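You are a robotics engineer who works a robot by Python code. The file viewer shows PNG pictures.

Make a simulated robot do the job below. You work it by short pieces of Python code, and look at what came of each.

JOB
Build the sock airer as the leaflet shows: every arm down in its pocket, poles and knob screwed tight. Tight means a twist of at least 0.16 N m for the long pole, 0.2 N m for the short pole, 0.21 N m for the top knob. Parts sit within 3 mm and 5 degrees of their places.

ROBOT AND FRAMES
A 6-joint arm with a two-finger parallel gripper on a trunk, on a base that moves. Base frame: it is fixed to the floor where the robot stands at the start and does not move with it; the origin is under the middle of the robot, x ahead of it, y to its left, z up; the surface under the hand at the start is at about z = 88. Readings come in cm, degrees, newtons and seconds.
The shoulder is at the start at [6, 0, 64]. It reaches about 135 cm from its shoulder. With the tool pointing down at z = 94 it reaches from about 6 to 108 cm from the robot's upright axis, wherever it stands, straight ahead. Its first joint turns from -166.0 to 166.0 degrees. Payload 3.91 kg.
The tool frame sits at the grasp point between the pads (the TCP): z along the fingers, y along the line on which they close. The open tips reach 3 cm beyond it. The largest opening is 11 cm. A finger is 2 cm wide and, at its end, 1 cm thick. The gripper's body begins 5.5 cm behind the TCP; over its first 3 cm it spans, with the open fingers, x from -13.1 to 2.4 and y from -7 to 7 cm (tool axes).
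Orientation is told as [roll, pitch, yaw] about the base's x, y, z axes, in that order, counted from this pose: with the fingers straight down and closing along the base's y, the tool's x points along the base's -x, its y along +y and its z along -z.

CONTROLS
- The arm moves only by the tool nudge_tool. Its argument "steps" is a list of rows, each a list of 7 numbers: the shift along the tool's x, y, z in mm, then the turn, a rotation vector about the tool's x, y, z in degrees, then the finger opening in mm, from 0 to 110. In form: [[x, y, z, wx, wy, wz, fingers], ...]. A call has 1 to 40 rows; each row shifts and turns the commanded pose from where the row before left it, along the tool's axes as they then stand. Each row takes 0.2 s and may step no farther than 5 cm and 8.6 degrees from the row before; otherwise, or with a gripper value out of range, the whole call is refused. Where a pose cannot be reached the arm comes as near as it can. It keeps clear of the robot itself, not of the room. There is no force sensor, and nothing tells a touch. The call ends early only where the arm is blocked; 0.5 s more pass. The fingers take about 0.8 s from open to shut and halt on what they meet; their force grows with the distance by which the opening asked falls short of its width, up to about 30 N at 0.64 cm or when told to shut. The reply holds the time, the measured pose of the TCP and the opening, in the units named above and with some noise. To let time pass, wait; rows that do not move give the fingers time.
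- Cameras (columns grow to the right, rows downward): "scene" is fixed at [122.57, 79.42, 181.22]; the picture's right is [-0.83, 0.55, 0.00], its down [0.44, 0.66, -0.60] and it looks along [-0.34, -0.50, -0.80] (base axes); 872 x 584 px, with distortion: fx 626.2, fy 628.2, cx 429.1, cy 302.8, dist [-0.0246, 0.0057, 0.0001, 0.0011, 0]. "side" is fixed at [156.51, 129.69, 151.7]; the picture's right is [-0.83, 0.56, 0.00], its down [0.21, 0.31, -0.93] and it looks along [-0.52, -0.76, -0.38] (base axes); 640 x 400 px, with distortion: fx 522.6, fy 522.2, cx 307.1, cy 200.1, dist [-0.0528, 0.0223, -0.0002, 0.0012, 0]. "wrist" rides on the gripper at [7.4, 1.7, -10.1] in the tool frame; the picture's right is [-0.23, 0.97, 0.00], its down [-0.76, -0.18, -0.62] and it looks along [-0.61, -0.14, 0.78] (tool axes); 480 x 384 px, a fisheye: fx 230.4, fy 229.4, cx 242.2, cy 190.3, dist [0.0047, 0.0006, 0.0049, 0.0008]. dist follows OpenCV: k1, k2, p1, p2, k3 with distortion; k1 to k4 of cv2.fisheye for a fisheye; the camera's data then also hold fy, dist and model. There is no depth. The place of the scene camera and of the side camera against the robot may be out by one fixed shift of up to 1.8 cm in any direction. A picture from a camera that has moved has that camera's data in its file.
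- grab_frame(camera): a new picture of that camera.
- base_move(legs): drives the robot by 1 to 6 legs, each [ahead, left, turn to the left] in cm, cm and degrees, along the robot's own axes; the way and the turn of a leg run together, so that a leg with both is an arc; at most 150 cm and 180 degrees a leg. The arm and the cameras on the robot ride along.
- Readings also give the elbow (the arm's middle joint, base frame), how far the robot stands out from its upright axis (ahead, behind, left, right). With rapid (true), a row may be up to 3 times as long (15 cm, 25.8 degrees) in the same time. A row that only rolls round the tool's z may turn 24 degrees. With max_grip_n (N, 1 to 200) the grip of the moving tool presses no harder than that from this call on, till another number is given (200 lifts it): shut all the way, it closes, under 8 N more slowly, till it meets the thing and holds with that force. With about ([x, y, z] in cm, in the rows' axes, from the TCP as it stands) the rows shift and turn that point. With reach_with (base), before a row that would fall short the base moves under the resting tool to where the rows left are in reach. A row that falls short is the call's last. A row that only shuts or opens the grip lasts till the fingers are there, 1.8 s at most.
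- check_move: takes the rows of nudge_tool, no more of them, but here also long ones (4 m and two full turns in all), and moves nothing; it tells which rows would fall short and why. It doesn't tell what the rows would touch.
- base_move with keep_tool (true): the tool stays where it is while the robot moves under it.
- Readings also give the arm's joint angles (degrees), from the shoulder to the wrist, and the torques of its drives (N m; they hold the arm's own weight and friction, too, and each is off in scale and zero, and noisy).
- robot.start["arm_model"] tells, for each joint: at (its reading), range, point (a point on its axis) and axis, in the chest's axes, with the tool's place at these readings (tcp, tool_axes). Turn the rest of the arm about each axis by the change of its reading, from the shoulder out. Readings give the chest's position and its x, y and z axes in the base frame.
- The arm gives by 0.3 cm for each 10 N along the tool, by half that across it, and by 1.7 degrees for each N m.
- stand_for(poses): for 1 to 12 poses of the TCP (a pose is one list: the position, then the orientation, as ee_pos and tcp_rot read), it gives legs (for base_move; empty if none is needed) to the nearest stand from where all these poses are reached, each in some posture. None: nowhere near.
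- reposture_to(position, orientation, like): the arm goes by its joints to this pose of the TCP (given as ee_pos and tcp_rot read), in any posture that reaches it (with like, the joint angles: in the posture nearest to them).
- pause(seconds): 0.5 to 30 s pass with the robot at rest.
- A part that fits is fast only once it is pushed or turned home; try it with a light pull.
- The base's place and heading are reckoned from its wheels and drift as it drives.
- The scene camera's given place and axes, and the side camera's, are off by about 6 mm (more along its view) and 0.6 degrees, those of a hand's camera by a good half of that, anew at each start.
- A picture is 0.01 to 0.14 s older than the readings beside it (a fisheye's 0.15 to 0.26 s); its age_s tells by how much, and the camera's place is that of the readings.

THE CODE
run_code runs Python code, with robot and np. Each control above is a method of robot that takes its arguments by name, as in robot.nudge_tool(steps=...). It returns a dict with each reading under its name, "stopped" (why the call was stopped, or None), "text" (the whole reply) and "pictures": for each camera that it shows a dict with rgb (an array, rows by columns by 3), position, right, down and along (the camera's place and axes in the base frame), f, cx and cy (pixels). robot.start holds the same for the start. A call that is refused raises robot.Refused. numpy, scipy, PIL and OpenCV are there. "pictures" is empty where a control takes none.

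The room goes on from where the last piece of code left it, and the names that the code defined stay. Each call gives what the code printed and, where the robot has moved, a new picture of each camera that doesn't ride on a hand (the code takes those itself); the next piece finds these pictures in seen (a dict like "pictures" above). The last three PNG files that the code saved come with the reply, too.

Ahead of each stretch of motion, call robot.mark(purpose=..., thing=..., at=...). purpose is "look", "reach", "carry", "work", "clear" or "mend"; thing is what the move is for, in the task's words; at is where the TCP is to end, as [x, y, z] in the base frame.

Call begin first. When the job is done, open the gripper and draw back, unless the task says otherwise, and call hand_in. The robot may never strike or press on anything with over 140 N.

Request:
begin()

```text
The code runs in /workdir/runs/start0.
t: 0.0
ee_pos: [59.11, 5.44, 110.91]
tcp_rot: [0.0, 0.1, 0.0]
finger_gap: 11.01
joint angles: [-5.8, -5.6, 0.0, 91.9, 0.0, 93.6, 5.8]
joint torques: [-0.66, -25.63, 2.0, -26.32, 0.12, -0.3, -0.21]
elbow: [5.03, -0.3, 123.24]
robot x, y, heading: [-0.24, 0.11, 0.0]
stands out: [72.5, 30.5, 30.5, 30.5]
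chest position: [6.22, -0.04, 64.0]
chest axes: [[1.0, 0.0, -0.0025], [0.0, 1.0, -0.0002], [0.0025, 0.0002, 1.0]]
at 0 s; pictures: scene, side
```

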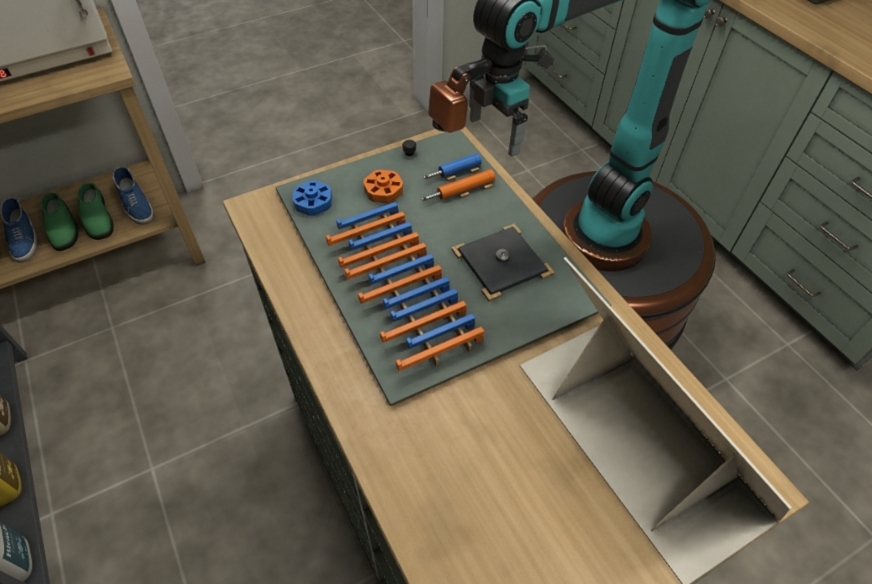

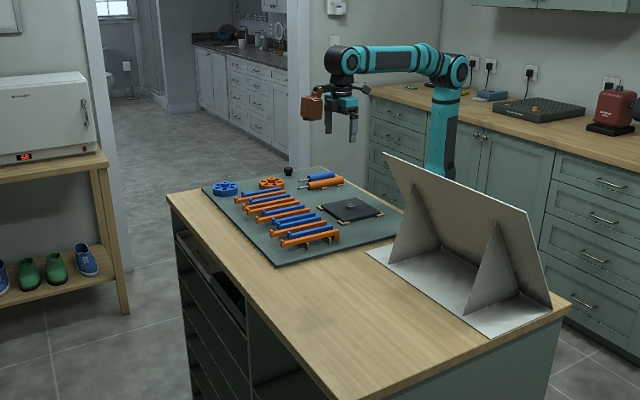

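```python
import cv2, json, os
from PIL import Image
print(os.getcwd())
s=robot.start
for k,v in s.items():
    if k not in ('pictures','text'): print(k,v)
print(s['text'])
for k,v in s['pictures'].items():
    print(k,{a:(b if a!='rgb' else b.shape) for a,b in v.items()})
w=robot.grab_frame(camera='wrist')
print(w['text'])
for k,v in w['pictures'].items():
    print(k,{a:(b if a!='rgb' else b.shape) for a,b in v.items()})
def save(img,name,scale=1,crop=None):
    if crop: img=img[crop[1]:crop[3],crop[0]:crop[2]]
    im=Image.fromarray(img)
    if scale!=1: im=im.resize((int(im.width*scale),int(im.height*scale)),Image.LANCZOS)
    im.save(name)
save(w['pictures']['wrist']['rgb'],'w0.png',2)
save(s['pictures']['scene']['rgb'],'s0.png',3.5,(260,110,620,420))
save(s['pictures']['side']['rgb'],'d0.png',4,(180,130,480,300))
```

```text
/workdir/runs/start0
stopped None
t 0.0
ee_pos [59.11, 5.44, 110.91]
tcp_rot [0.0, 0.1, 0.0]
finger_gap 11.01
joint angles [-5.8, -5.6, 0.0, 91.9, 0.0, 93.6, 5.8]
joint torques [-0.66, -25.63, 2.0, -26.32, 0.12, -0.3, -0.21]
elbow [5.03, -0.3, 123.24]
robot x, y, heading [-0.24, 0.11, 0.0]
stands out [72.5, 30.5, 30.5, 30.5]
chest position [6.22, -0.04, 64.0]
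chest axes [[1.0, 0.0, -0.0025], [0.0, 1.0, -0.0002], [0.0025, 0.0002, 1.0]]
arm_model {'at': [-5.84, -5.64, 0.0, 91.91, -0.02, 93.64, 5.84], 'range': [[-164.0, 164.0], [-84.0, 118.0], [0.0, 0.0], [2.0, 147.0], [-164.0, 164.0], [-115.0, 115.0], [-172.0, 172.0]], 'point': [[-0.12, -0.01, -14.93], [-0.16, -0.01, 0.07], [-1.94, -0.19, 17.76], [-1.53, -0.14, 59.51], [15.54, 1.6, 65.31], [52.47, 5.38, 67.82], [52.5, 5.38, 60.82]], 'axis': [[0.0025, 0.0002, -1.0], [-0.1017, 0.9948, -0.0001], [0.0, 0.0, 0.0], [-0.1017, 0.9948, -0.0001], [0.9925, 0.1014, 0.0675], [-0.1017, 0.9948, -0.0004], [0.0041, 0.0, -1.0]], 'slides': [False, False, False, False, False, False, False], 'tcp': [52.56, 5.38, 47.32], 'tool_axes': [[-1.0, 0.0, -0.0041], [0.0, 1.0, 0.0], [0.0041, 0.0, -1.0]]}
t: 0.0
ee_pos: [59.11, 5.44, 110.91]
tcp_rot: [0.0, 0.1, 0.0]
finger_gap: 11.01
joint angles: [-5.8, -5.6, 0.0, 91.9, 0.0, 93.6, 5.8]
joint torques: [-0.66, -25.63, 2.0, -26.32, 0.12, -0.3, -0.21]
elbow: [5.03, -0.3, 123.24]
robot x, y, heading: [-0.24, 0.11, 0.0]
stands out: [72.5, 30.5, 30.5, 30.5]
chest position: [6.22, -0.04, 64.0]
chest axes: [[1.0, 0.0, -0.0025], [0.0, 1.0, -0.0002], [0.0025, 0.0002, 1.0]]
scene {'position': array([122.57,  79.42, 181.22]), 'right': array([-0.8321,  0.5546,  0.    ]), 'down': array([ 0.4417,  0.6627, -0.6048]), 'along': array([-0.3354, -0.5032, -0.7964]), 'f': 626.2, 'cx': 429.1, 'cy': 302.8, 'fy': 628.2, 'dist': array([-0.0246,  0.0057,  0.0001,  0.0011,  0.    ]), 'model': 'radial', 'age_s': 0.044, 'rgb': (584, 872, 3)}
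wrist {'position': array([ 51.76,   7.3 , 121.08]), 'right': array([2.260e-01, 9.741e-01, 3.000e-04]), 'down': array([ 0.7631, -0.1772,  0.6216]), 'along': array([ 0.6056, -0.1402, -0.7834]), 'f': 230.4, 'cx': 242.2, 'cy': 190.3, 'fy': 229.4, 'dist': array([0.0047, 0.0006, 0.0049, 0.0008]), 'model': 'fisheye', 'age_s': 0.188, 'rgb': (384, 480, 3)}
side {'position': array([156.51, 129.69, 151.7 ]), 'right': array([-0.8252,  0.5648,  0.    ]), 'down': array([ 0.2146,  0.3136, -0.925 ]), 'along': array([-0.5224, -0.7633, -0.38  ]), 'f': 522.6, 'cx': 307.1, 'cy': 200.1, 'fy': 522.2, 'dist': array([-0.0528,  0.0223, -0.0002,  0.0012,  0.    ]), 'model': 'radial', 'age_s': 0.029, 'rgb': (400, 640, 3)}
taken
wrist {'position': array([ 51.76,   7.3 , 121.08]), 'right': array([2.260e-01, 9.741e-01, 3.000e-04]), 'down': array([ 0.7631, -0.1772,  0.6216]), 'along': array([ 0.6056, -0.1402, -0.7834]), 'f': 230.4, 'cx': 242.2, 'cy': 190.3, 'fy': 229.4, 'dist': array([0.0047, 0.0006, 0.0049, 0.0008]), 'model': 'fisheye', 'age_s': 0.188, 'rgb': (384, 480, 3)}
at 0 s; pictures: w0.png, s0.png, d0.png
```

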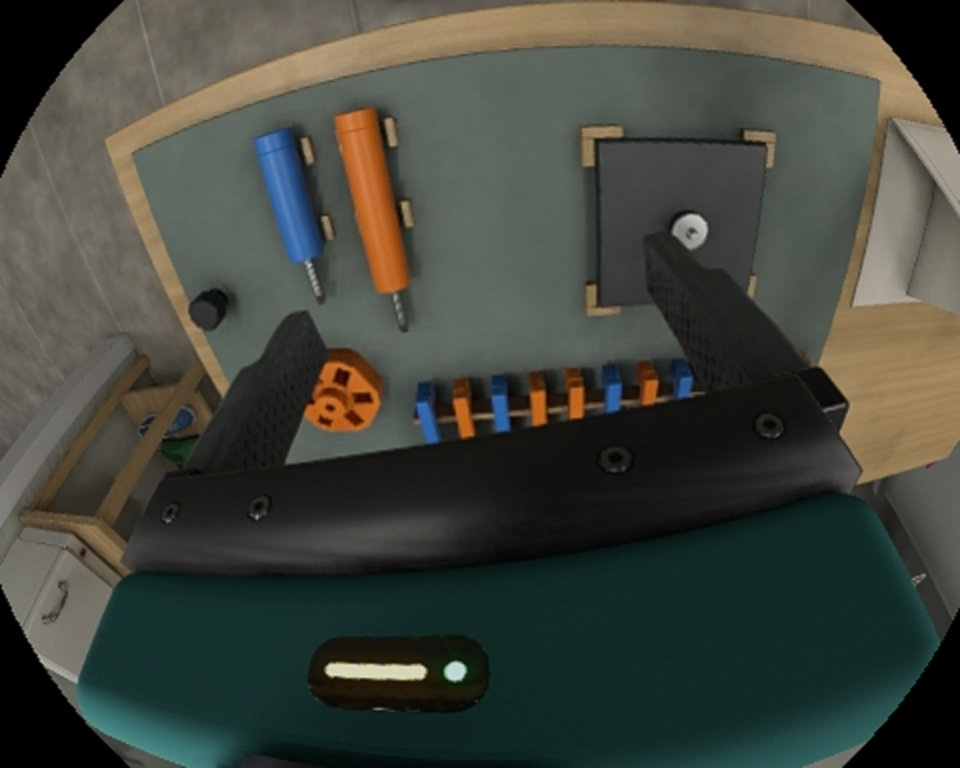

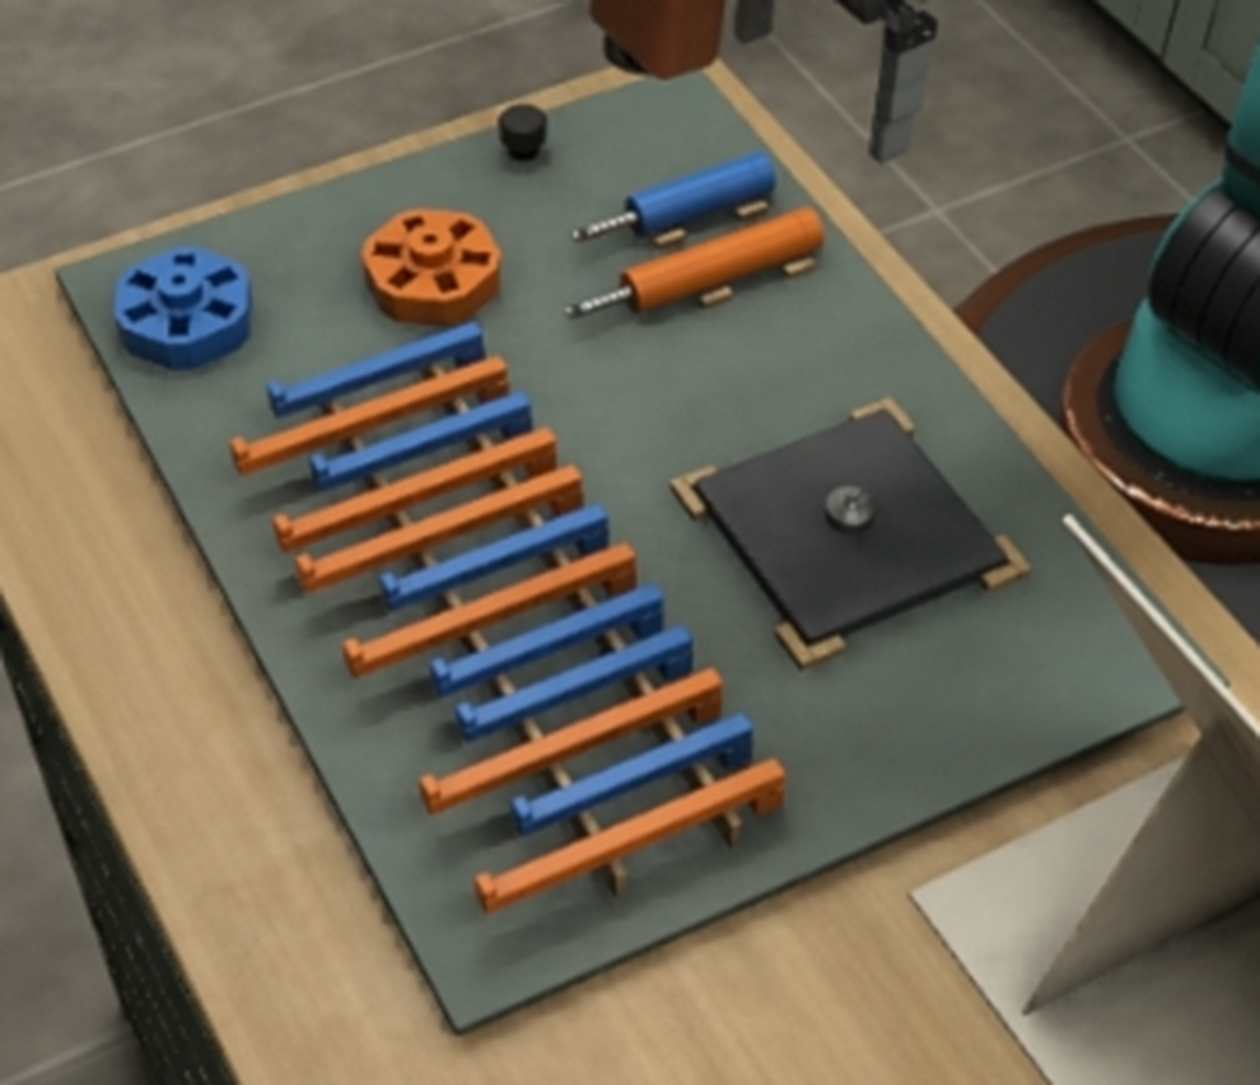

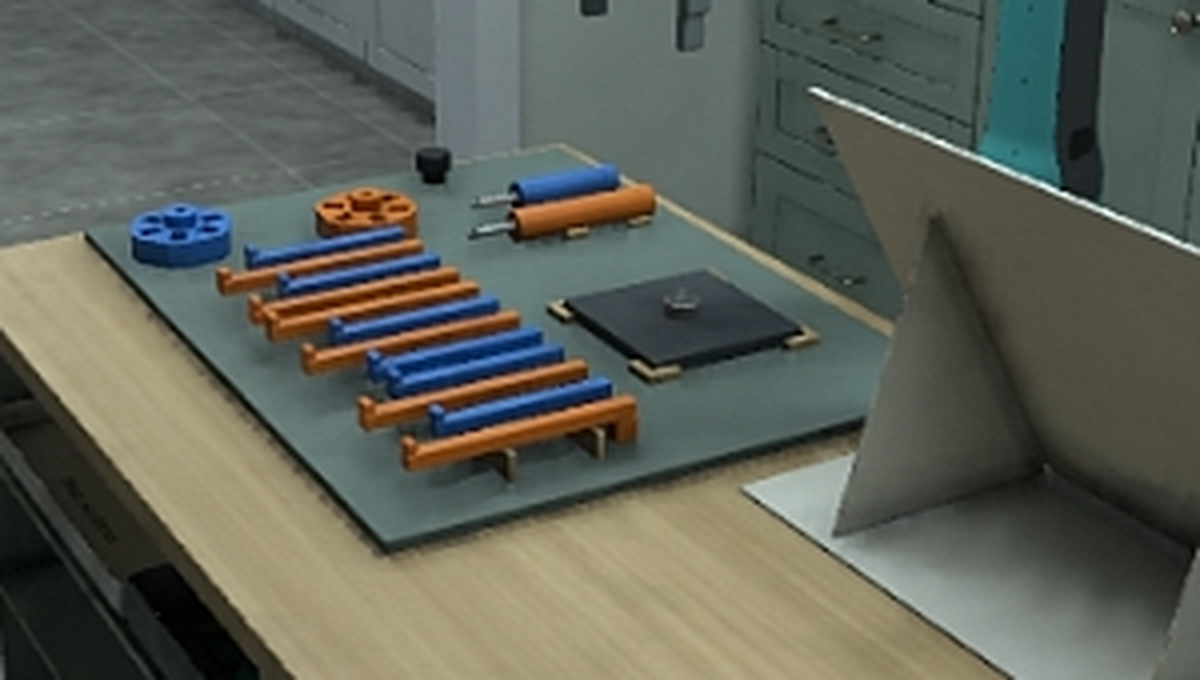

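```python
from scipy.spatial.transform import Rotation as Rot
from scipy.optimize import least_squares
np.set_printoptions(precision=3,suppress=True,linewidth=160)
def camR(c): return np.array([c['right'],c['down'],c['along']],float)
def K(c): return np.array([[c['f'],0,c['cx']],[0,c['fy'],c['cy']],[0,0,1.]])
def proj(c,P):
    P=np.atleast_2d(np.asarray(P,float))
    X=(P-c['position'])@camR(c).T
    d=c['dist']
    if c['model']=='fisheye':
        r=np.hypot(X[:,0],X[:,1])+1e-12
        th=np.arctan2(r,X[:,2])
        thd=th*(1+d[0]*th**2+d[1]*th**4+d[2]*th**6+d[3]*th**8)
        return np.stack([c['f']*thd*X[:,0]/r+c['cx'],c['fy']*thd*X[:,1]/r+c['cy']],1)
    x=X[:,0]/X[:,2];y=X[:,1]/X[:,2];r2=x*x+y*y
    k=1+d[0]*r2+d[1]*r2**2+d[4]*r2**3
    xd=x*k+2*d[2]*x*y+d[3]*(r2+2*x*x); yd=y*k+d[2]*(r2+2*y*y)+2*d[3]*x*y
    return np.stack([c['f']*xd+c['cx'],c['fy']*yd+c['cy']],1)
def ray(c,uv):
    uv=np.atleast_2d(np.asarray(uv,float))
    d=c['dist']
    if c['model']=='fisheye':
        x=(uv[:,0]-c['cx'])/c['f'];y=(uv[:,1]-c['cy'])/c['fy']
        thd=np.hypot(x,y)+1e-12; th=thd.copy()
        for i in range(20):
            th=thd/(1+d[0]*th**2+d[1]*th**4+d[2]*th**6+d[3]*th**8)
        v=np.stack([np.sin(th)*x/thd,np.sin(th)*y/thd,np.cos(th)],1)
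    else:
        p=cv2.undistortPoints(uv.reshape(-1,1,2),K(c),np.array(d,float)).reshape(-1,2)
        v=np.c_[p,np.ones(len(p))]; v/=np.linalg.norm(v,axis=1,keepdims=True)
    return v@camR(c)
def onz(c,uv,z):
    r=ray(c,uv); t=(z-c['position'][2])/r[:,2]
    return c['position']+r*t[:,None]
def tri(obs):
    A=np.zeros((3,3));b=np.zeros(3)
    for c,uv in obs:
        r=ray(c,uv)[0];M=np.eye(3)-np.outer(r,r);A+=M;b+=M@c['position']
    P=np.linalg.solve(A,b)
    return P,[float(np.linalg.norm(proj(c,P)[0]-uv)) for c,uv in obs]
S0=s['pictures']['scene'];D0=s['pictures']['side'];W0=s['pictures']['wrist']
print('stand top corner',tri([(S0,(565,258)),(D0,(382.5,152.5))]))
print('stand top corner2',tri([(S0,(790,513)),(D0,(527,212))]))
print('stand foot',tri([(S0,(521,365)),(D0,(366,252))]))
print('mat corner',tri([(S0,(390.5,404)),(D0,(276,267))]))
print('mat corner',tri([(S0,(276.5,186)),(D0,(201.5,188))]))
print('base nut',tri([(S0,(502.5,254)),(D0,(350,204)),(W0,(345,115))]))
print('knob',tri([(S0,(409.3,144.5)),(D0,(288.3,168)),(W0,(102,156))]))
print(onz(S0,[(224,201),(807,502),(467,128)],88))
print(onz(D0,[(165,195),(572,303),(550,308),(492,338)],88))
```

```text
stand top corner (array([ 74.554,  41.677, 115.1  ]), [0.3277196236291889, 0.16596271850518665])
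stand top corner2 (array([ 77.987,  82.507, 115.103]), [4.136586444670131, 2.3325937668946475])
stand foot (array([78.089, 41.289, 89.333]), [0.7066866426285202, 0.4732691298573575])
mat corner (array([100.777,  35.184,  89.42 ]), [0.4050706456117404, 0.2549013314714109])
mat corner (array([ 94.253, -22.464,  89.991]), [1.5068385047553976, 0.9535907420632306])
base nut (array([65.438, 19.589, 90.994]), [4.760561873409981, 3.253980616604812, 3.837611807317303])
knob (array([ 62.701, -18.772,  91.061]), [5.887442259263388, 2.3454387002366155, 3.5186777731986245])
[[104.738 -26.553  88.   ]
 [ 56.616  83.773  88.   ]
 [ 47.    -17.748  88.   ]]
[[105.157 -28.416  88.   ]
 [ 54.652  83.34   88.   ]
 [ 60.386  81.653  88.   ]
 [ 79.277  81.062  88.   ]]
at 0 s; pictures: none, as the robot has not moved
```

```python
R0=np.diag([-1.,1,-1])
def rpy2R(r): return Rot.from_euler('xyz',r,degrees=True).as_matrix()@R0
def R2rpy(R): return Rot.from_matrix(R@R0.T).as_euler('xyz',degrees=True)
AM=s['arm_model']
def fk(q,st=None,full=False):
    st=st or LAST
    T=np.eye(4);pts=[]
    for i in range(7):
        p=np.array(AM['point'][i]); pts.append(T[:3,:3]@p+T[:3,3])
        a=np.array(AM['axis'][i],float)
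        if np.linalg.norm(a)<.5: continue
        a/=np.linalg.norm(a)
        R=Rot.from_rotvec(a*np.radians(q[i]-AM['at'][i])).as_matrix()
        M=np.eye(4);M[:3,:3]=R;M[:3,3]=p-R@p
        T=T@M
    p=T[:3,:3]@np.array(AM['tcp'])+T[:3,3]; R=T[:3,:3]@np.array(AM['tool_axes']).T
    C=np.array(st['chest axes']).T; c=np.array(st['chest position'])
    if full: return C@p+c, C@R, [C@x+c for x in pts]
    return C@p+c, C@R
def ik(p,R,q0,st=None):
    idx=[0,1,3,4,5,6]
    def f(x):
        q=np.zeros(7);q[idx]=x
        pp,RR=fk(q,st)
        return np.r_[pp-p,30*Rot.from_matrix(RR@R.T).as_rotvec()]
    r=least_squares(f,np.array(q0,float)[idx])
    q=np.zeros(7);q[idx]=r.x
    return q,float(np.linalg.norm(r.fun))
LAST=s
print(fk(s['joint angles']))
CMD={'p':np.array(s['ee_pos'],float),'R':rpy2R([0,0,0]),'g':110.}
LOG=[]
def rows_from(poses,start=None):
    p,R=(CMD['p'],CMD['R']) if start is None else start
    rows=[]
    for (pp,RR,g) in poses:
        d=R.T@(pp-p)*10; w=np.degrees(Rot.from_matrix(R.T@RR).as_rotvec())
        rows.append([float(x) for x in np.r_[d,w,g]]); p,R=pp,RR
    return rows
def path(wps,v=4.0,w=7.5,start=None,blend=0.0,ease=True):
    """wps: list of (p,R,g). polyline with rounded corners, timed so that each row keeps under v cm and w deg"""
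    p,R,g=(CMD['p'],CMD['R'],CMD['g']) if start is None else start
    P=[np.array(p,float)];Q=[R];G=[g]
    for (pp,RR,gg) in wps:
        pp=np.array(pp,float); gg=G[-1] if gg is None else gg
        p0,Rr,g0=P[-1],Q[-1],G[-1]
        rv=Rot.from_matrix(Rr.T@RR).as_rotvec()
        L=max(np.linalg.norm(pp-p0)/v,np.degrees(np.linalg.norm(rv))/w,1e-3)
        n=max(1,int(np.ceil(L*10)))
        for k in range(1,n+1):
            t=k/n;P.append(p0+(pp-p0)*t);Q.append(Rr@Rot.from_rotvec(rv*t).as_matrix());G.append(g0+(gg-g0)*t)
    P=np.array(P);G=np.array(G);q=Rot.from_matrix(np.array(Q)).as_quat()
    for i in range(1,len(q)):
        if q[i]@q[i-1]<0:q[i]=-q[i]
    if blend>0 and len(wps)>1:
        m=int(blend*10)
        if m>=1:
            ker=np.hanning(2*m+3)[1:-1];ker/=ker.sum()
            def sm(A):
                A=np.concatenate([np.repeat(A[:1],2*m,0),A,np.repeat(A[-1:],2*m,0)])
                return np.stack([np.convolve(A[:,j],ker,'valid') for j in range(A.shape[1])],1)
            P=sm(P);q=sm(q);G=sm(G[:,None])[:,0];q/=np.linalg.norm(q,axis=1,keepdims=True)
    rr=Rot.from_quat(q)
    ds=np.maximum(np.linalg.norm(np.diff(P,axis=0),axis=1)/v,np.degrees((rr[:-1].inv()*rr[1:]).magnitude())/w)+1e-9
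    sA=np.r_[0,np.cumsum(ds)];L=sA[-1]
    n=max(1,int(np.ceil(L+(1.0 if ease and L>1.5 else 0)-1e-6)))
    wt=np.ones(n)
    if ease and n>=3: wt[0]=wt[-1]=0.5
    ss=np.cumsum(wt)/wt.sum()*L
    out=[]
    for t in ss:
        pp=np.array([np.interp(t,sA,P[:,j]) for j in range(3)])
        qq=np.array([np.interp(t,sA,q[:,j]) for j in range(4)])
        out.append((pp,Rot.from_quat(qq).as_matrix(),float(np.clip(np.interp(t,sA,G),0,110))))
    return out
def meas(r=None):
    r=r or LAST
    return np.array(r['ee_pos'],float),rpy2R(r['tcp_rot'])
def run(poses,quiet=False,**kw):
    global LAST
    for i in range(0,len(poses),40):
        ch=poses[i:i+40]
        r=robot.nudge_tool(steps=rows_from(ch),**kw)
        LAST=r;CMD['p'],CMD['R'],CMD['g']=np.array(ch[-1][0]),ch[-1][1],ch[-1][2]
        LOG.append((dict(CMD),{k:v for k,v in r.items() if k!='pictures'}))
        if r['stopped']:
            print('STOPPED',r['text']);return r
    if not quiet: rep()
    return r
def rep():
    r=LAST;p,R=meas()
    print('t',r['t'],'pos',p,'rot',r['tcp_rot'],'gap',r['finger_gap'],'| err',p-CMD['p'],np.degrees(Rot.from_matrix(R@CMD['R'].T).as_rotvec()).round(2))
    print('   q',r['joint angles'],'tau',r['joint torques'])
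def simq(poses,q0=None,every=3):
    q=np.array(LAST['joint angles'] if q0 is None else q0,float)
    for i,(p,R,g) in enumerate(poses):
        q,e=ik(p,R,q)
        if i%every==0 or i==len(poses)-1: print(i,p.round(1),R2rpy(R).round(0),q.round(0),round(e,2))
    return q
PICS={}
def grab(cam,name=None):
    r=robot.grab_frame(camera=cam);c=r['pictures'][cam]
    c=dict(c);c['tcp']=meas();c['cmd']=(CMD['p'].copy(),CMD['R'].copy());c['gap']=LAST['finger_gap']
    if name:PICS[name]=c
    return c
Rl=rpy2R([0,-42,8])
pl=path([((52,30,114),rpy2R([0,-22,8]),110),((56,59,113),Rl,110)],blend=2)
simq(pl)
print(robot.check_move(steps=rows_from(pl))['text'])
# predicted view
pW=np.array([7.4,1.7,-10.1]); 
RW=(rpy2R(s['tcp_rot']).T@camR(W0).T)  # cols: right, down, along in tool
pW=rpy2R(s['tcp_rot']).T@(W0['position']-np.array(s['ee_pos']))
print(pW,RW.T)
def wcam(p,R):
    c=dict(W0);M=R@RW;c['right'],c['down'],c['along']=M[:,0],M[:,1],M[:,2];c['position']=p+R@pW;return c
c=wcam(pl[-1][0],Rl);print(c['position'],proj(c,[(74.5,41.7,115),(75,82,115),(60,82,89),(60,41.7,89)]))
```

```text
(array([ 58.95 ,   5.325, 111.16 ]), array([[-1.   , -0.   ,  0.002],
       [-0.   ,  1.   ,  0.   ],
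       [-0.002,  0.   , -1.   ]]))
0 [ 58.6   7.3 111.1] [ 0. -2.  1.] [-8. -6.  0. 93. -0. 92.  7.] 0.0
3 [ 55.3  18.5 112.6] [  0. -12.   4.] [-22. -10.   0.  95.  -3.  84.  18.] 0.0
6 [ 52.5  29.9 113.8] [  0. -22.   8.] [-37. -10.   0.  95. -11.  76.  30.] 0.0
9 [ 53.6  41.5 113.6] [  0. -30.   8.] [-47.  -4.   0.  91. -20.  70.  42.] 0.0
12 [ 55.2  53.2 113.2] [  0. -38.   8.] [-55.   4.   0.  84. -29.  67.  52.] 0.0
14 [ 56.  59. 113.] [  0. -42.   8.] [-58.   8.   0.  80. -34.  66.  57.] 0.0
every row is in reach
[  7.368   1.86  -10.157] [[-0.226  0.974 -0.001]
 [-0.762 -0.177 -0.623]
 [-0.607 -0.14   0.782]]
[ 43.589  59.134 115.618] [[130.526 240.75 ]
 [391.847 198.469]
 [378.615   0.644]
 [ 84.854  36.664]]
at 0 s; pictures: scene, side
```

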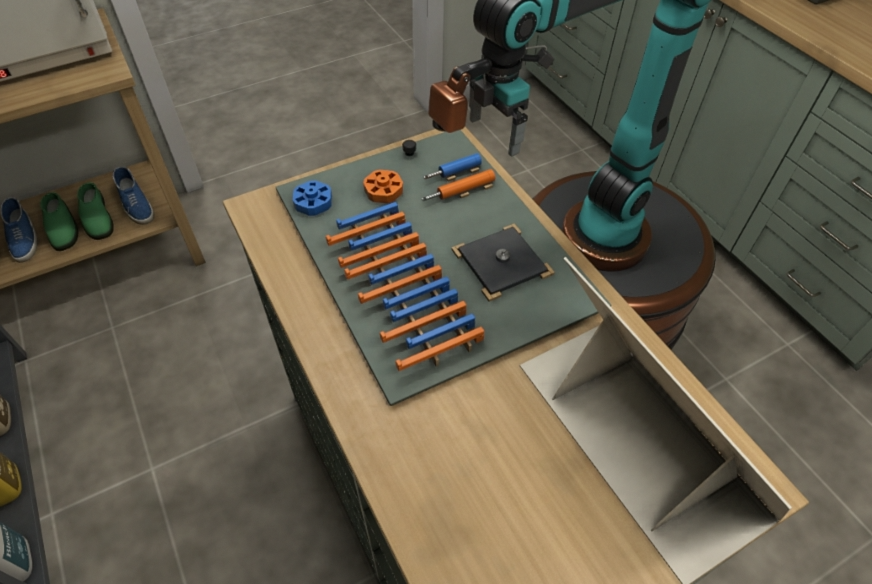

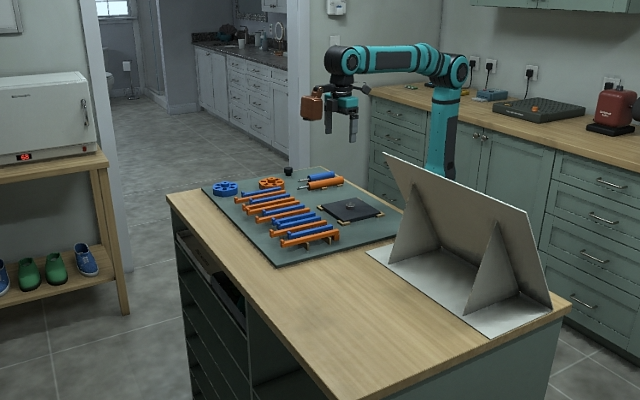

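```python
Rl=rpy2R([0,-47,10])
pl=path([((52,30,114.5),rpy2R([0,-25,8]),110),((55,60,116),Rl,110)],blend=2)
c=wcam(pl[-1][0],Rl);print(c['position'],proj(c,[(74.5,41.7,115),(75,82,115),(60,82,89),(60,41.7,89)]))
robot.mark(purpose='look',thing='leaflet',at=[55,60,116])
run(pl)
c=grab('wrist','leaf1')
print(c['position'],c['along'])
save(c['rgb'][::-1,::-1].copy(),'l1.png',3)
```

```text
[ 42.413  59.669 117.539] [[119.126 212.93 ]
 [371.519 171.419]
 [360.2   -17.541]
 [ 74.226  18.06 ]]
t 4.2 pos [ 54.72  59.86 116.08] rot [0.0, -47.1, 10.1] gap 11.01 | err [-0.28 -0.14  0.08] [ 0.02 -0.1   0.1 ]
   q [-59.5, 6.9, 0.0, 79.6, -38.2, 64.1, 57.3] tau [-0.26, -44.62, 1.18, -25.82, -0.83, -1.08, -0.22]
[ 42.    59.4  117.44] [ 0.996  0.033 -0.087]
at 4 s; pictures: scene, side, l1.png
```

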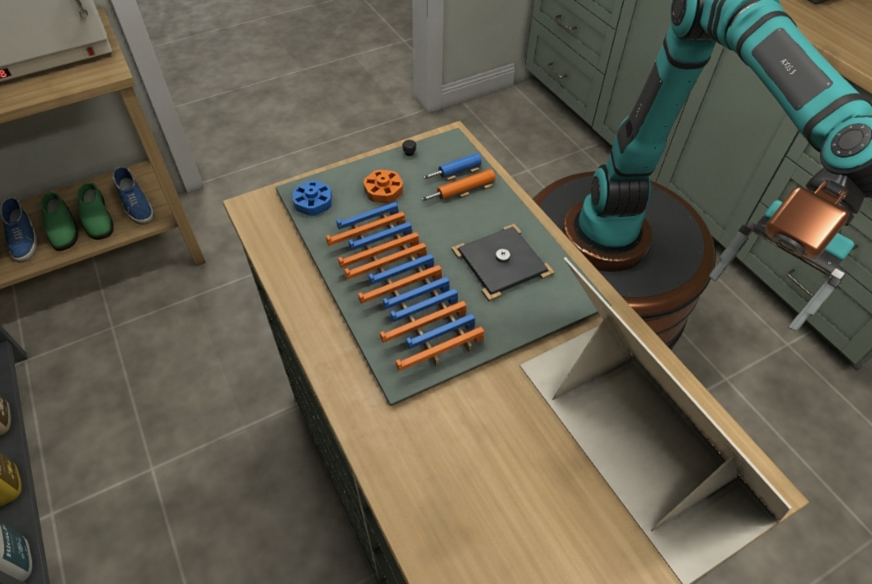

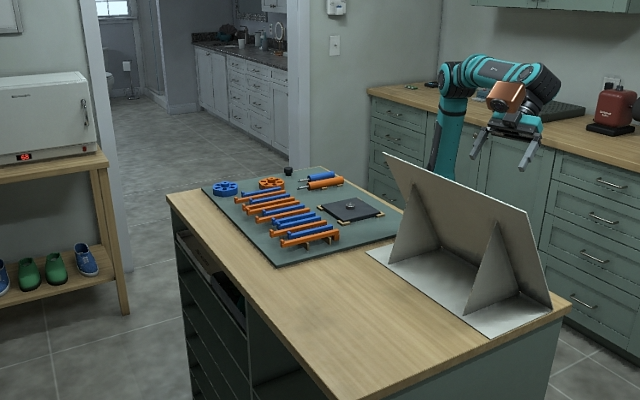

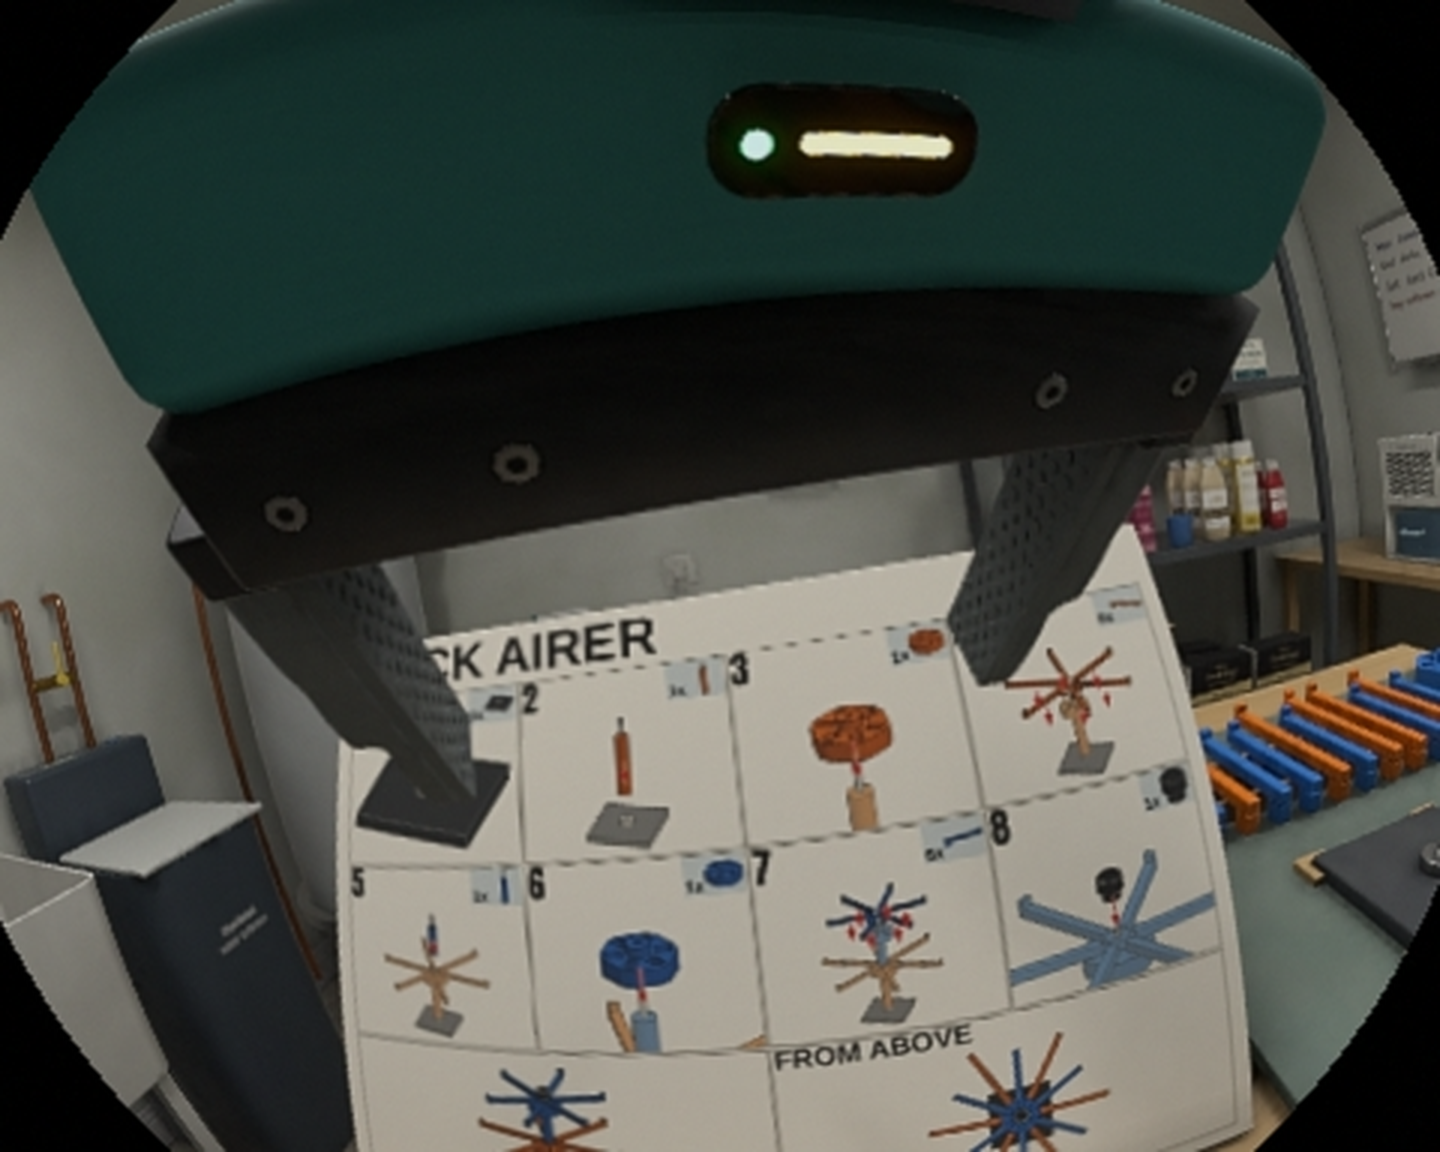

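```python
def grabN(cam,name=None,n=6):
    cs=[grab(cam) for i in range(n)]
    c=dict(cs[0]);c['rgb']=np.clip(np.mean([x['rgb'].astype(np.float32) for x in cs],0)+.5,0,255).astype(np.uint8)
    c['poss']=np.array([x['position'] for x in cs])
    c['sd']=np.std([x['rgb'].astype(np.float32) for x in cs],0).mean()
    if name:PICS[name]=c
    return c
def warp(c,o,ex,ey,wc,hc,ppc,interp=cv2.INTER_CUBIC):
    W=int(wc*ppc);H=int(hc*ppc)
    u,v=np.meshgrid((np.arange(W)+.5)/ppc,(np.arange(H)+.5)/ppc)
    P=np.array(o,float)+u.reshape(-1,1)*np.array(ex,float)+v.reshape(-1,1)*np.array(ey,float)
    uv=proj(c,P).astype(np.float32)
    return cv2.remap(c['rgb'],uv[:,0].reshape(H,W),uv[:,1].reshape(H,W),interp)
c=grabN('wrist','leaf1',8);print(c['poss'],c['sd'],c['age_s'])
ey=np.array([-0.5,0,-0.866])
im=warp(c,(75,84,116),(0,-1,0),ey,44,33,34)
save(im,'l1.png')
print(proj(c,[(74.5,41.7,115),(75,82,115),(60,82,89),(60,41.7,89)]))
```

```text
[[ 42.    59.4  117.44]
 [ 42.    59.4  117.44]
 [ 42.    59.4  117.44]
 [ 42.    59.4  117.44]
 [ 42.    59.4  117.44]
 [ 42.    59.4  117.44]
 [ 42.    59.4  117.44]
 [ 42.    59.4  117.44]] 2.56166 0.181
[[121.827 212.812]
 [371.507 171.476]
 [360.823 -15.611]
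 [ 76.705  19.146]]
at 4 s; pictures: l1.png
```

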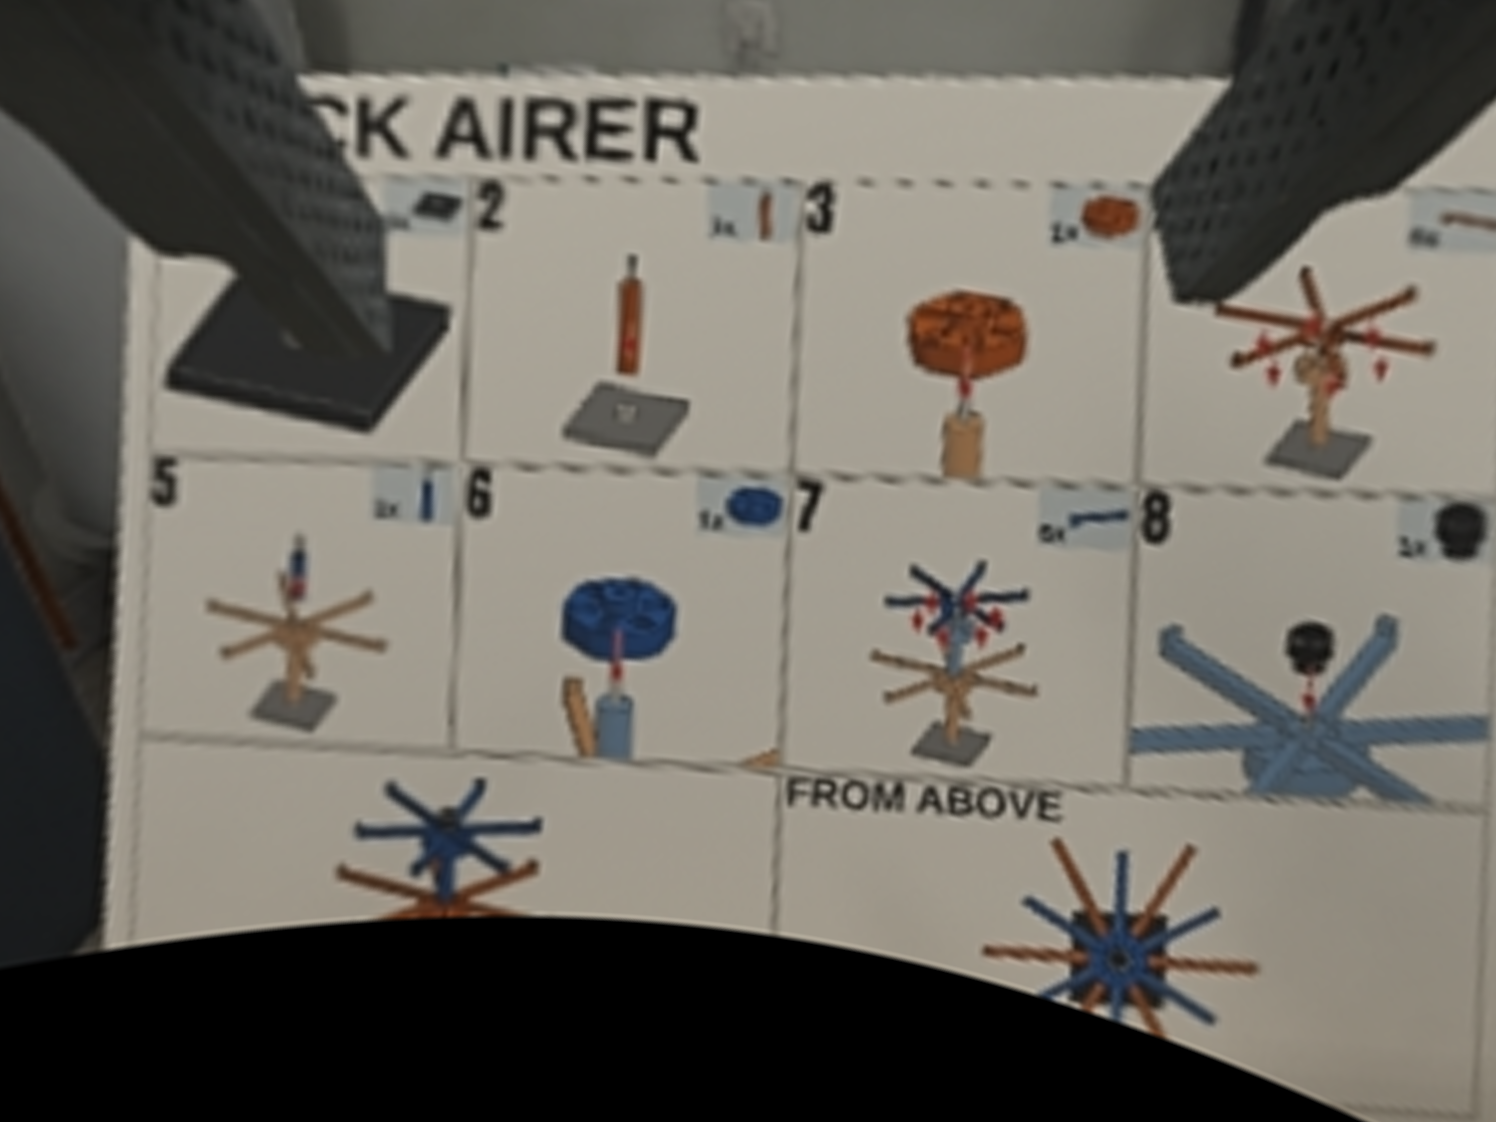

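```python
r=robot.grab_frame(camera='wrist');print({k:v for k,v in r.items() if k!='pictures'})
r=robot.check_move(steps=[[0,0,0,0,0,0,110]]);print({k:v for k,v in r.items() if k!='pictures'})
print({k:v for k,v in LAST.items() if k not in('pictures','text')})
S1=grabN('scene','S1',10);D1=grabN('side','D1',10)
def top(c,x0,x1,y0,y1,z,ppc):
    # image: up = +x, left = +y
    return warp(c,(x1,y1,z),(0,-1,0),(-1,0,0),y1-y0,x1-x0,ppc)
save(top(S1,45,105,-28,42,91,20),'t1.png')
save(top(W0,45,105,-28,42,91,20),'t2.png')
```

```text
{'stopped': None, 'text': 'taken', 'taken': ''}
{'stopped': None, 'text': 'every row is in reach', 'every row is in reach': ''}
{'stopped': None, 't': 4.2, 'ee_pos': [54.72, 59.86, 116.08], 'tcp_rot': [0.0, -47.1, 10.1], 'finger_gap': 11.01, 'joint angles': [-59.5, 6.9, 0.0, 79.6, -38.2, 64.1, 57.3], 'joint torques': [-0.26, -44.62, 1.18, -25.82, -0.83, -1.08, -0.22], 'elbow': [12.08, 10.12, 122.45], "joints allow a turn about the tool's z of": [110.0, -230.0], 'robot x, y, heading': [-0.24, 0.11, 0.0], 'stands out': [60.6, 30.5, 66.9, 30.5], 'chest position': [6.11, 0.24, 64.02], 'chest axes': [[1.0, 0.0001, -0.0023], [-0.0001, 1.0, -0.0022], [0.0023, 0.0022, 1.0]]}
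at 4 s; pictures: scene, side, t1.png, t2.png
```

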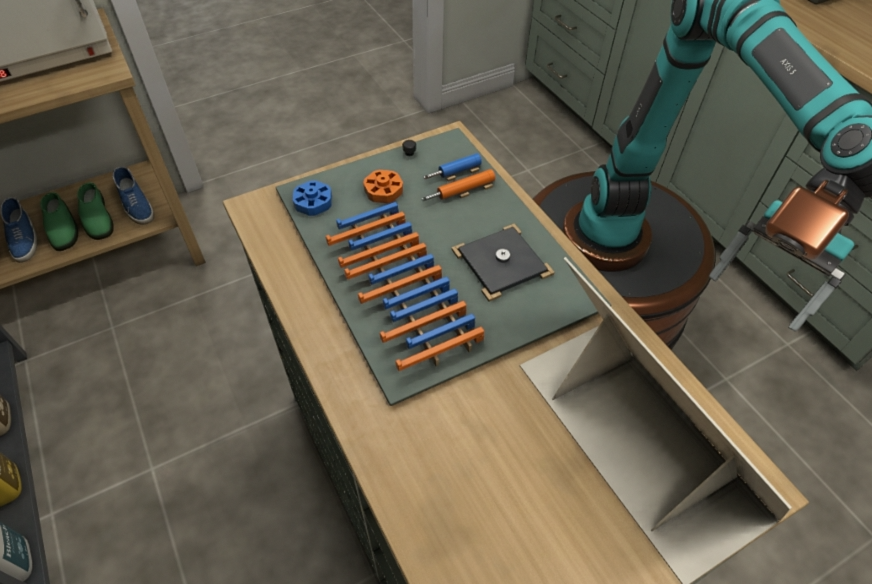

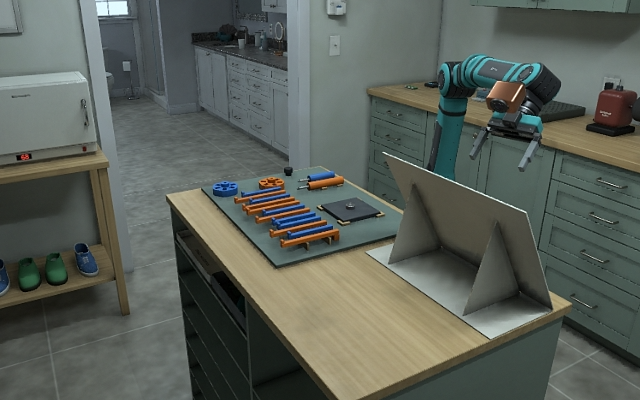

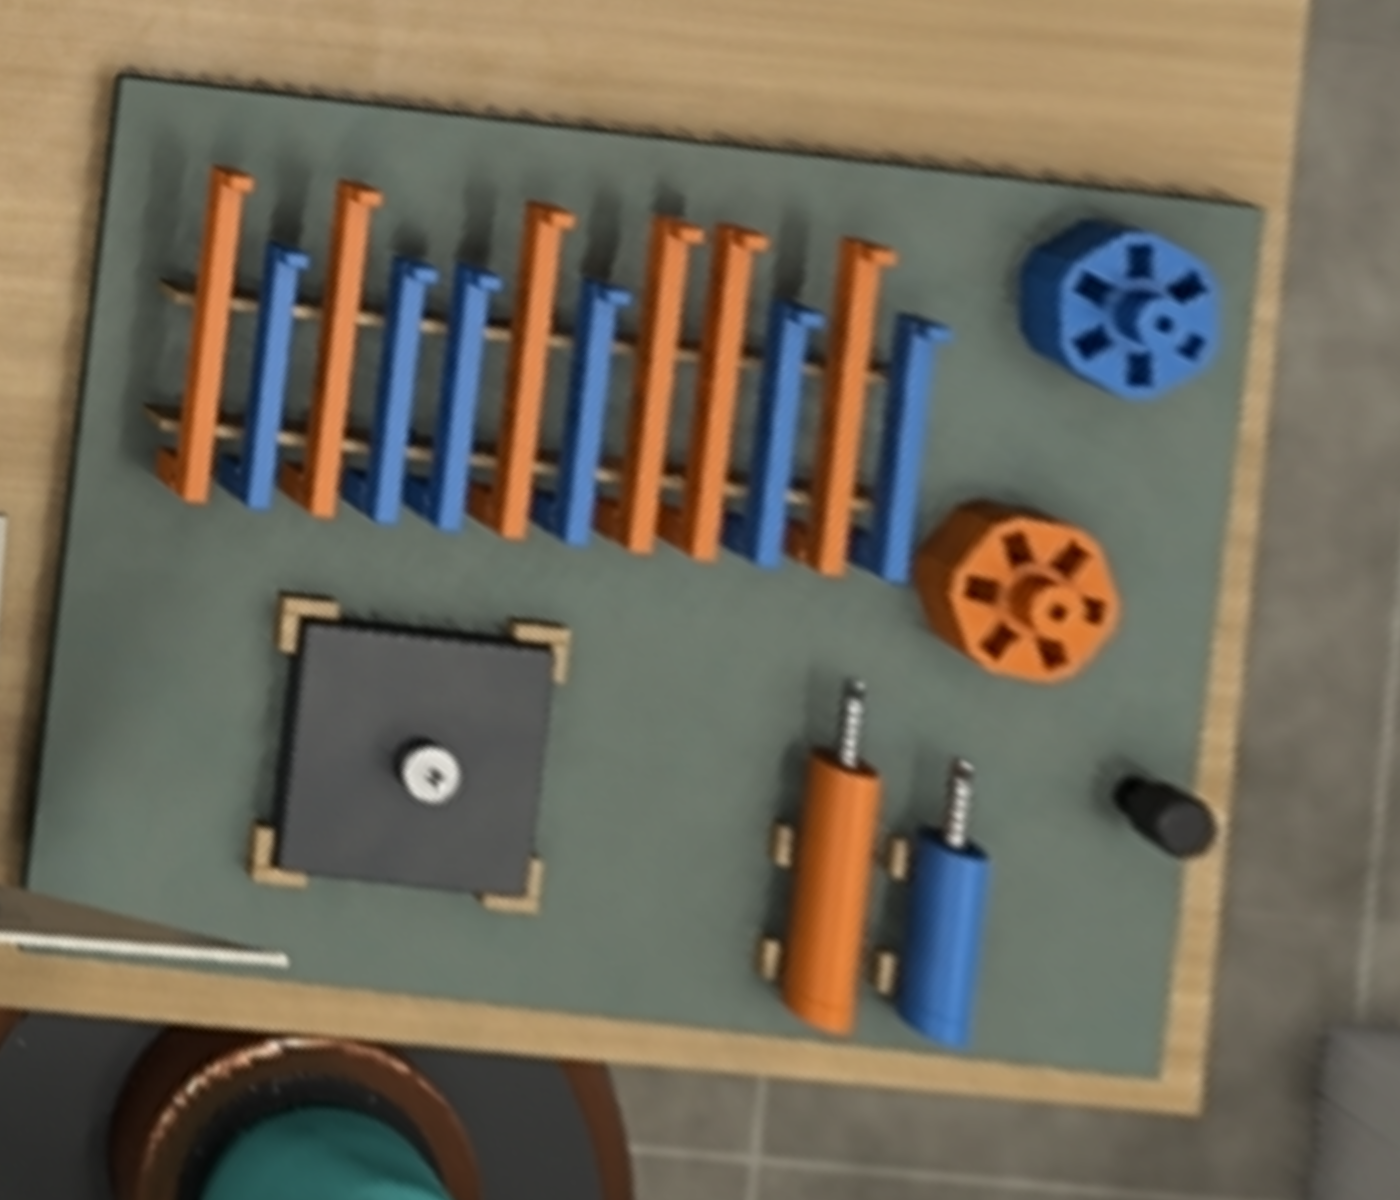

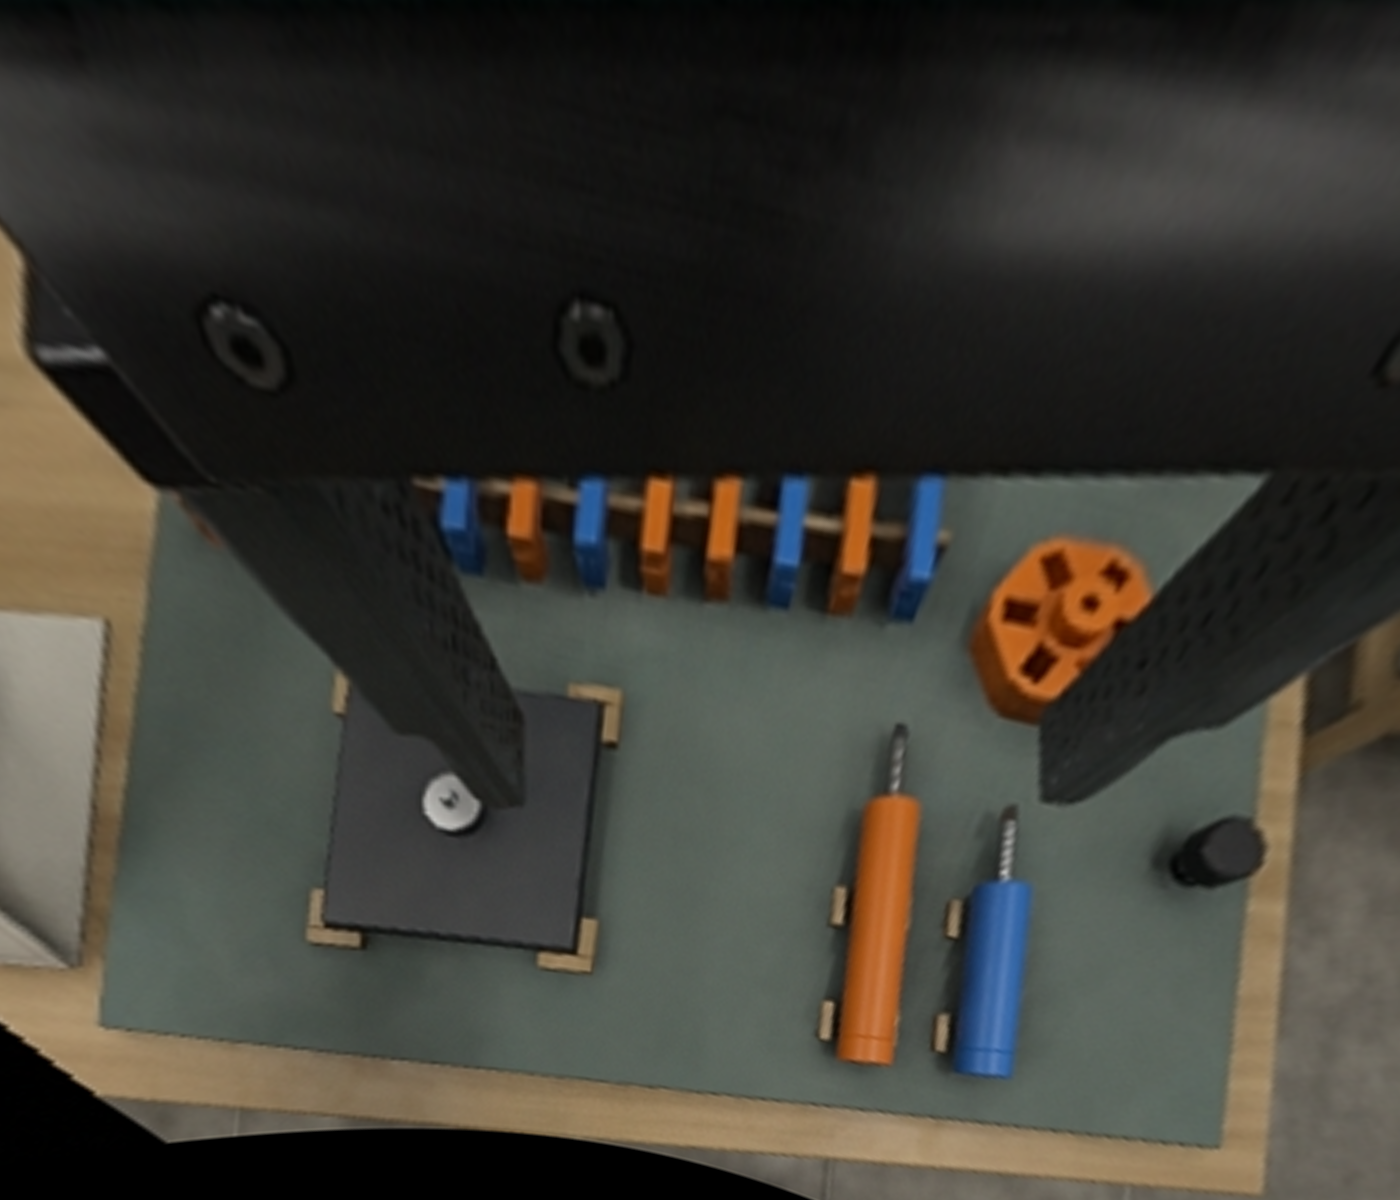

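```python
robot.mark(purpose='reach',thing='long pole',at=[63,-2,91.5])
run(path([((55.5,50,112),rpy2R([0,-27,10]),110)]))
c=grabN('wrist','leaf2',6)
save(warp(c,(75,86,116),(0,-1,0),ey,48,36,30),'l2.png')
run(path([((57,36,106),rpy2R([0,-10,2]),100),((64,20,99),rpy2R([0,0,-3]),80)],blend=1.5))
c=grabN('wrist','base1',6)
save(c['rgb'],'w1.png',3)
print(c['position'],c['tcp'][0],c['tcp'][1].T@(c['position']-c['tcp'][0]))
S2=grabN('scene','S2',6);D2=grabN('side','D2',6)
save(D2['rgb'],'d2.png',6,(280,100,440,240))
```

```text
t 5.5 pos [ 55.21  49.97 112.36] rot [0.0, -27.0, 10.3] gap 11.01 | err [-0.29 -0.03  0.36] [-0.   0.   0.3]
   q [-50.4, 3.3, 0.0, 83.3, -18.0, 72.8, 42.3] tau [-1.09, -39.98, 1.73, -27.18, -0.52, -1.13, -0.08]
t 8.8 pos [63.96 19.76 99.34] rot [0.2, -0.1, -3.2] gap 8.01 | err [-0.04 -0.24  0.34] [ 0.19 -0.11 -0.2 ]
   q [-18.9, 1.3, 0.0, 96.8, 0.1, 81.7, 22.0] tau [-1.26, -36.91, 0.92, -25.7, -0.12, -0.48, -0.06]
[ 56.53  21.96 109.34] [63.96 19.76 99.34] [  7.524   1.817 -10.007]
at 9 s; pictures: scene, side, l2.png, w1.png, d2.png
```

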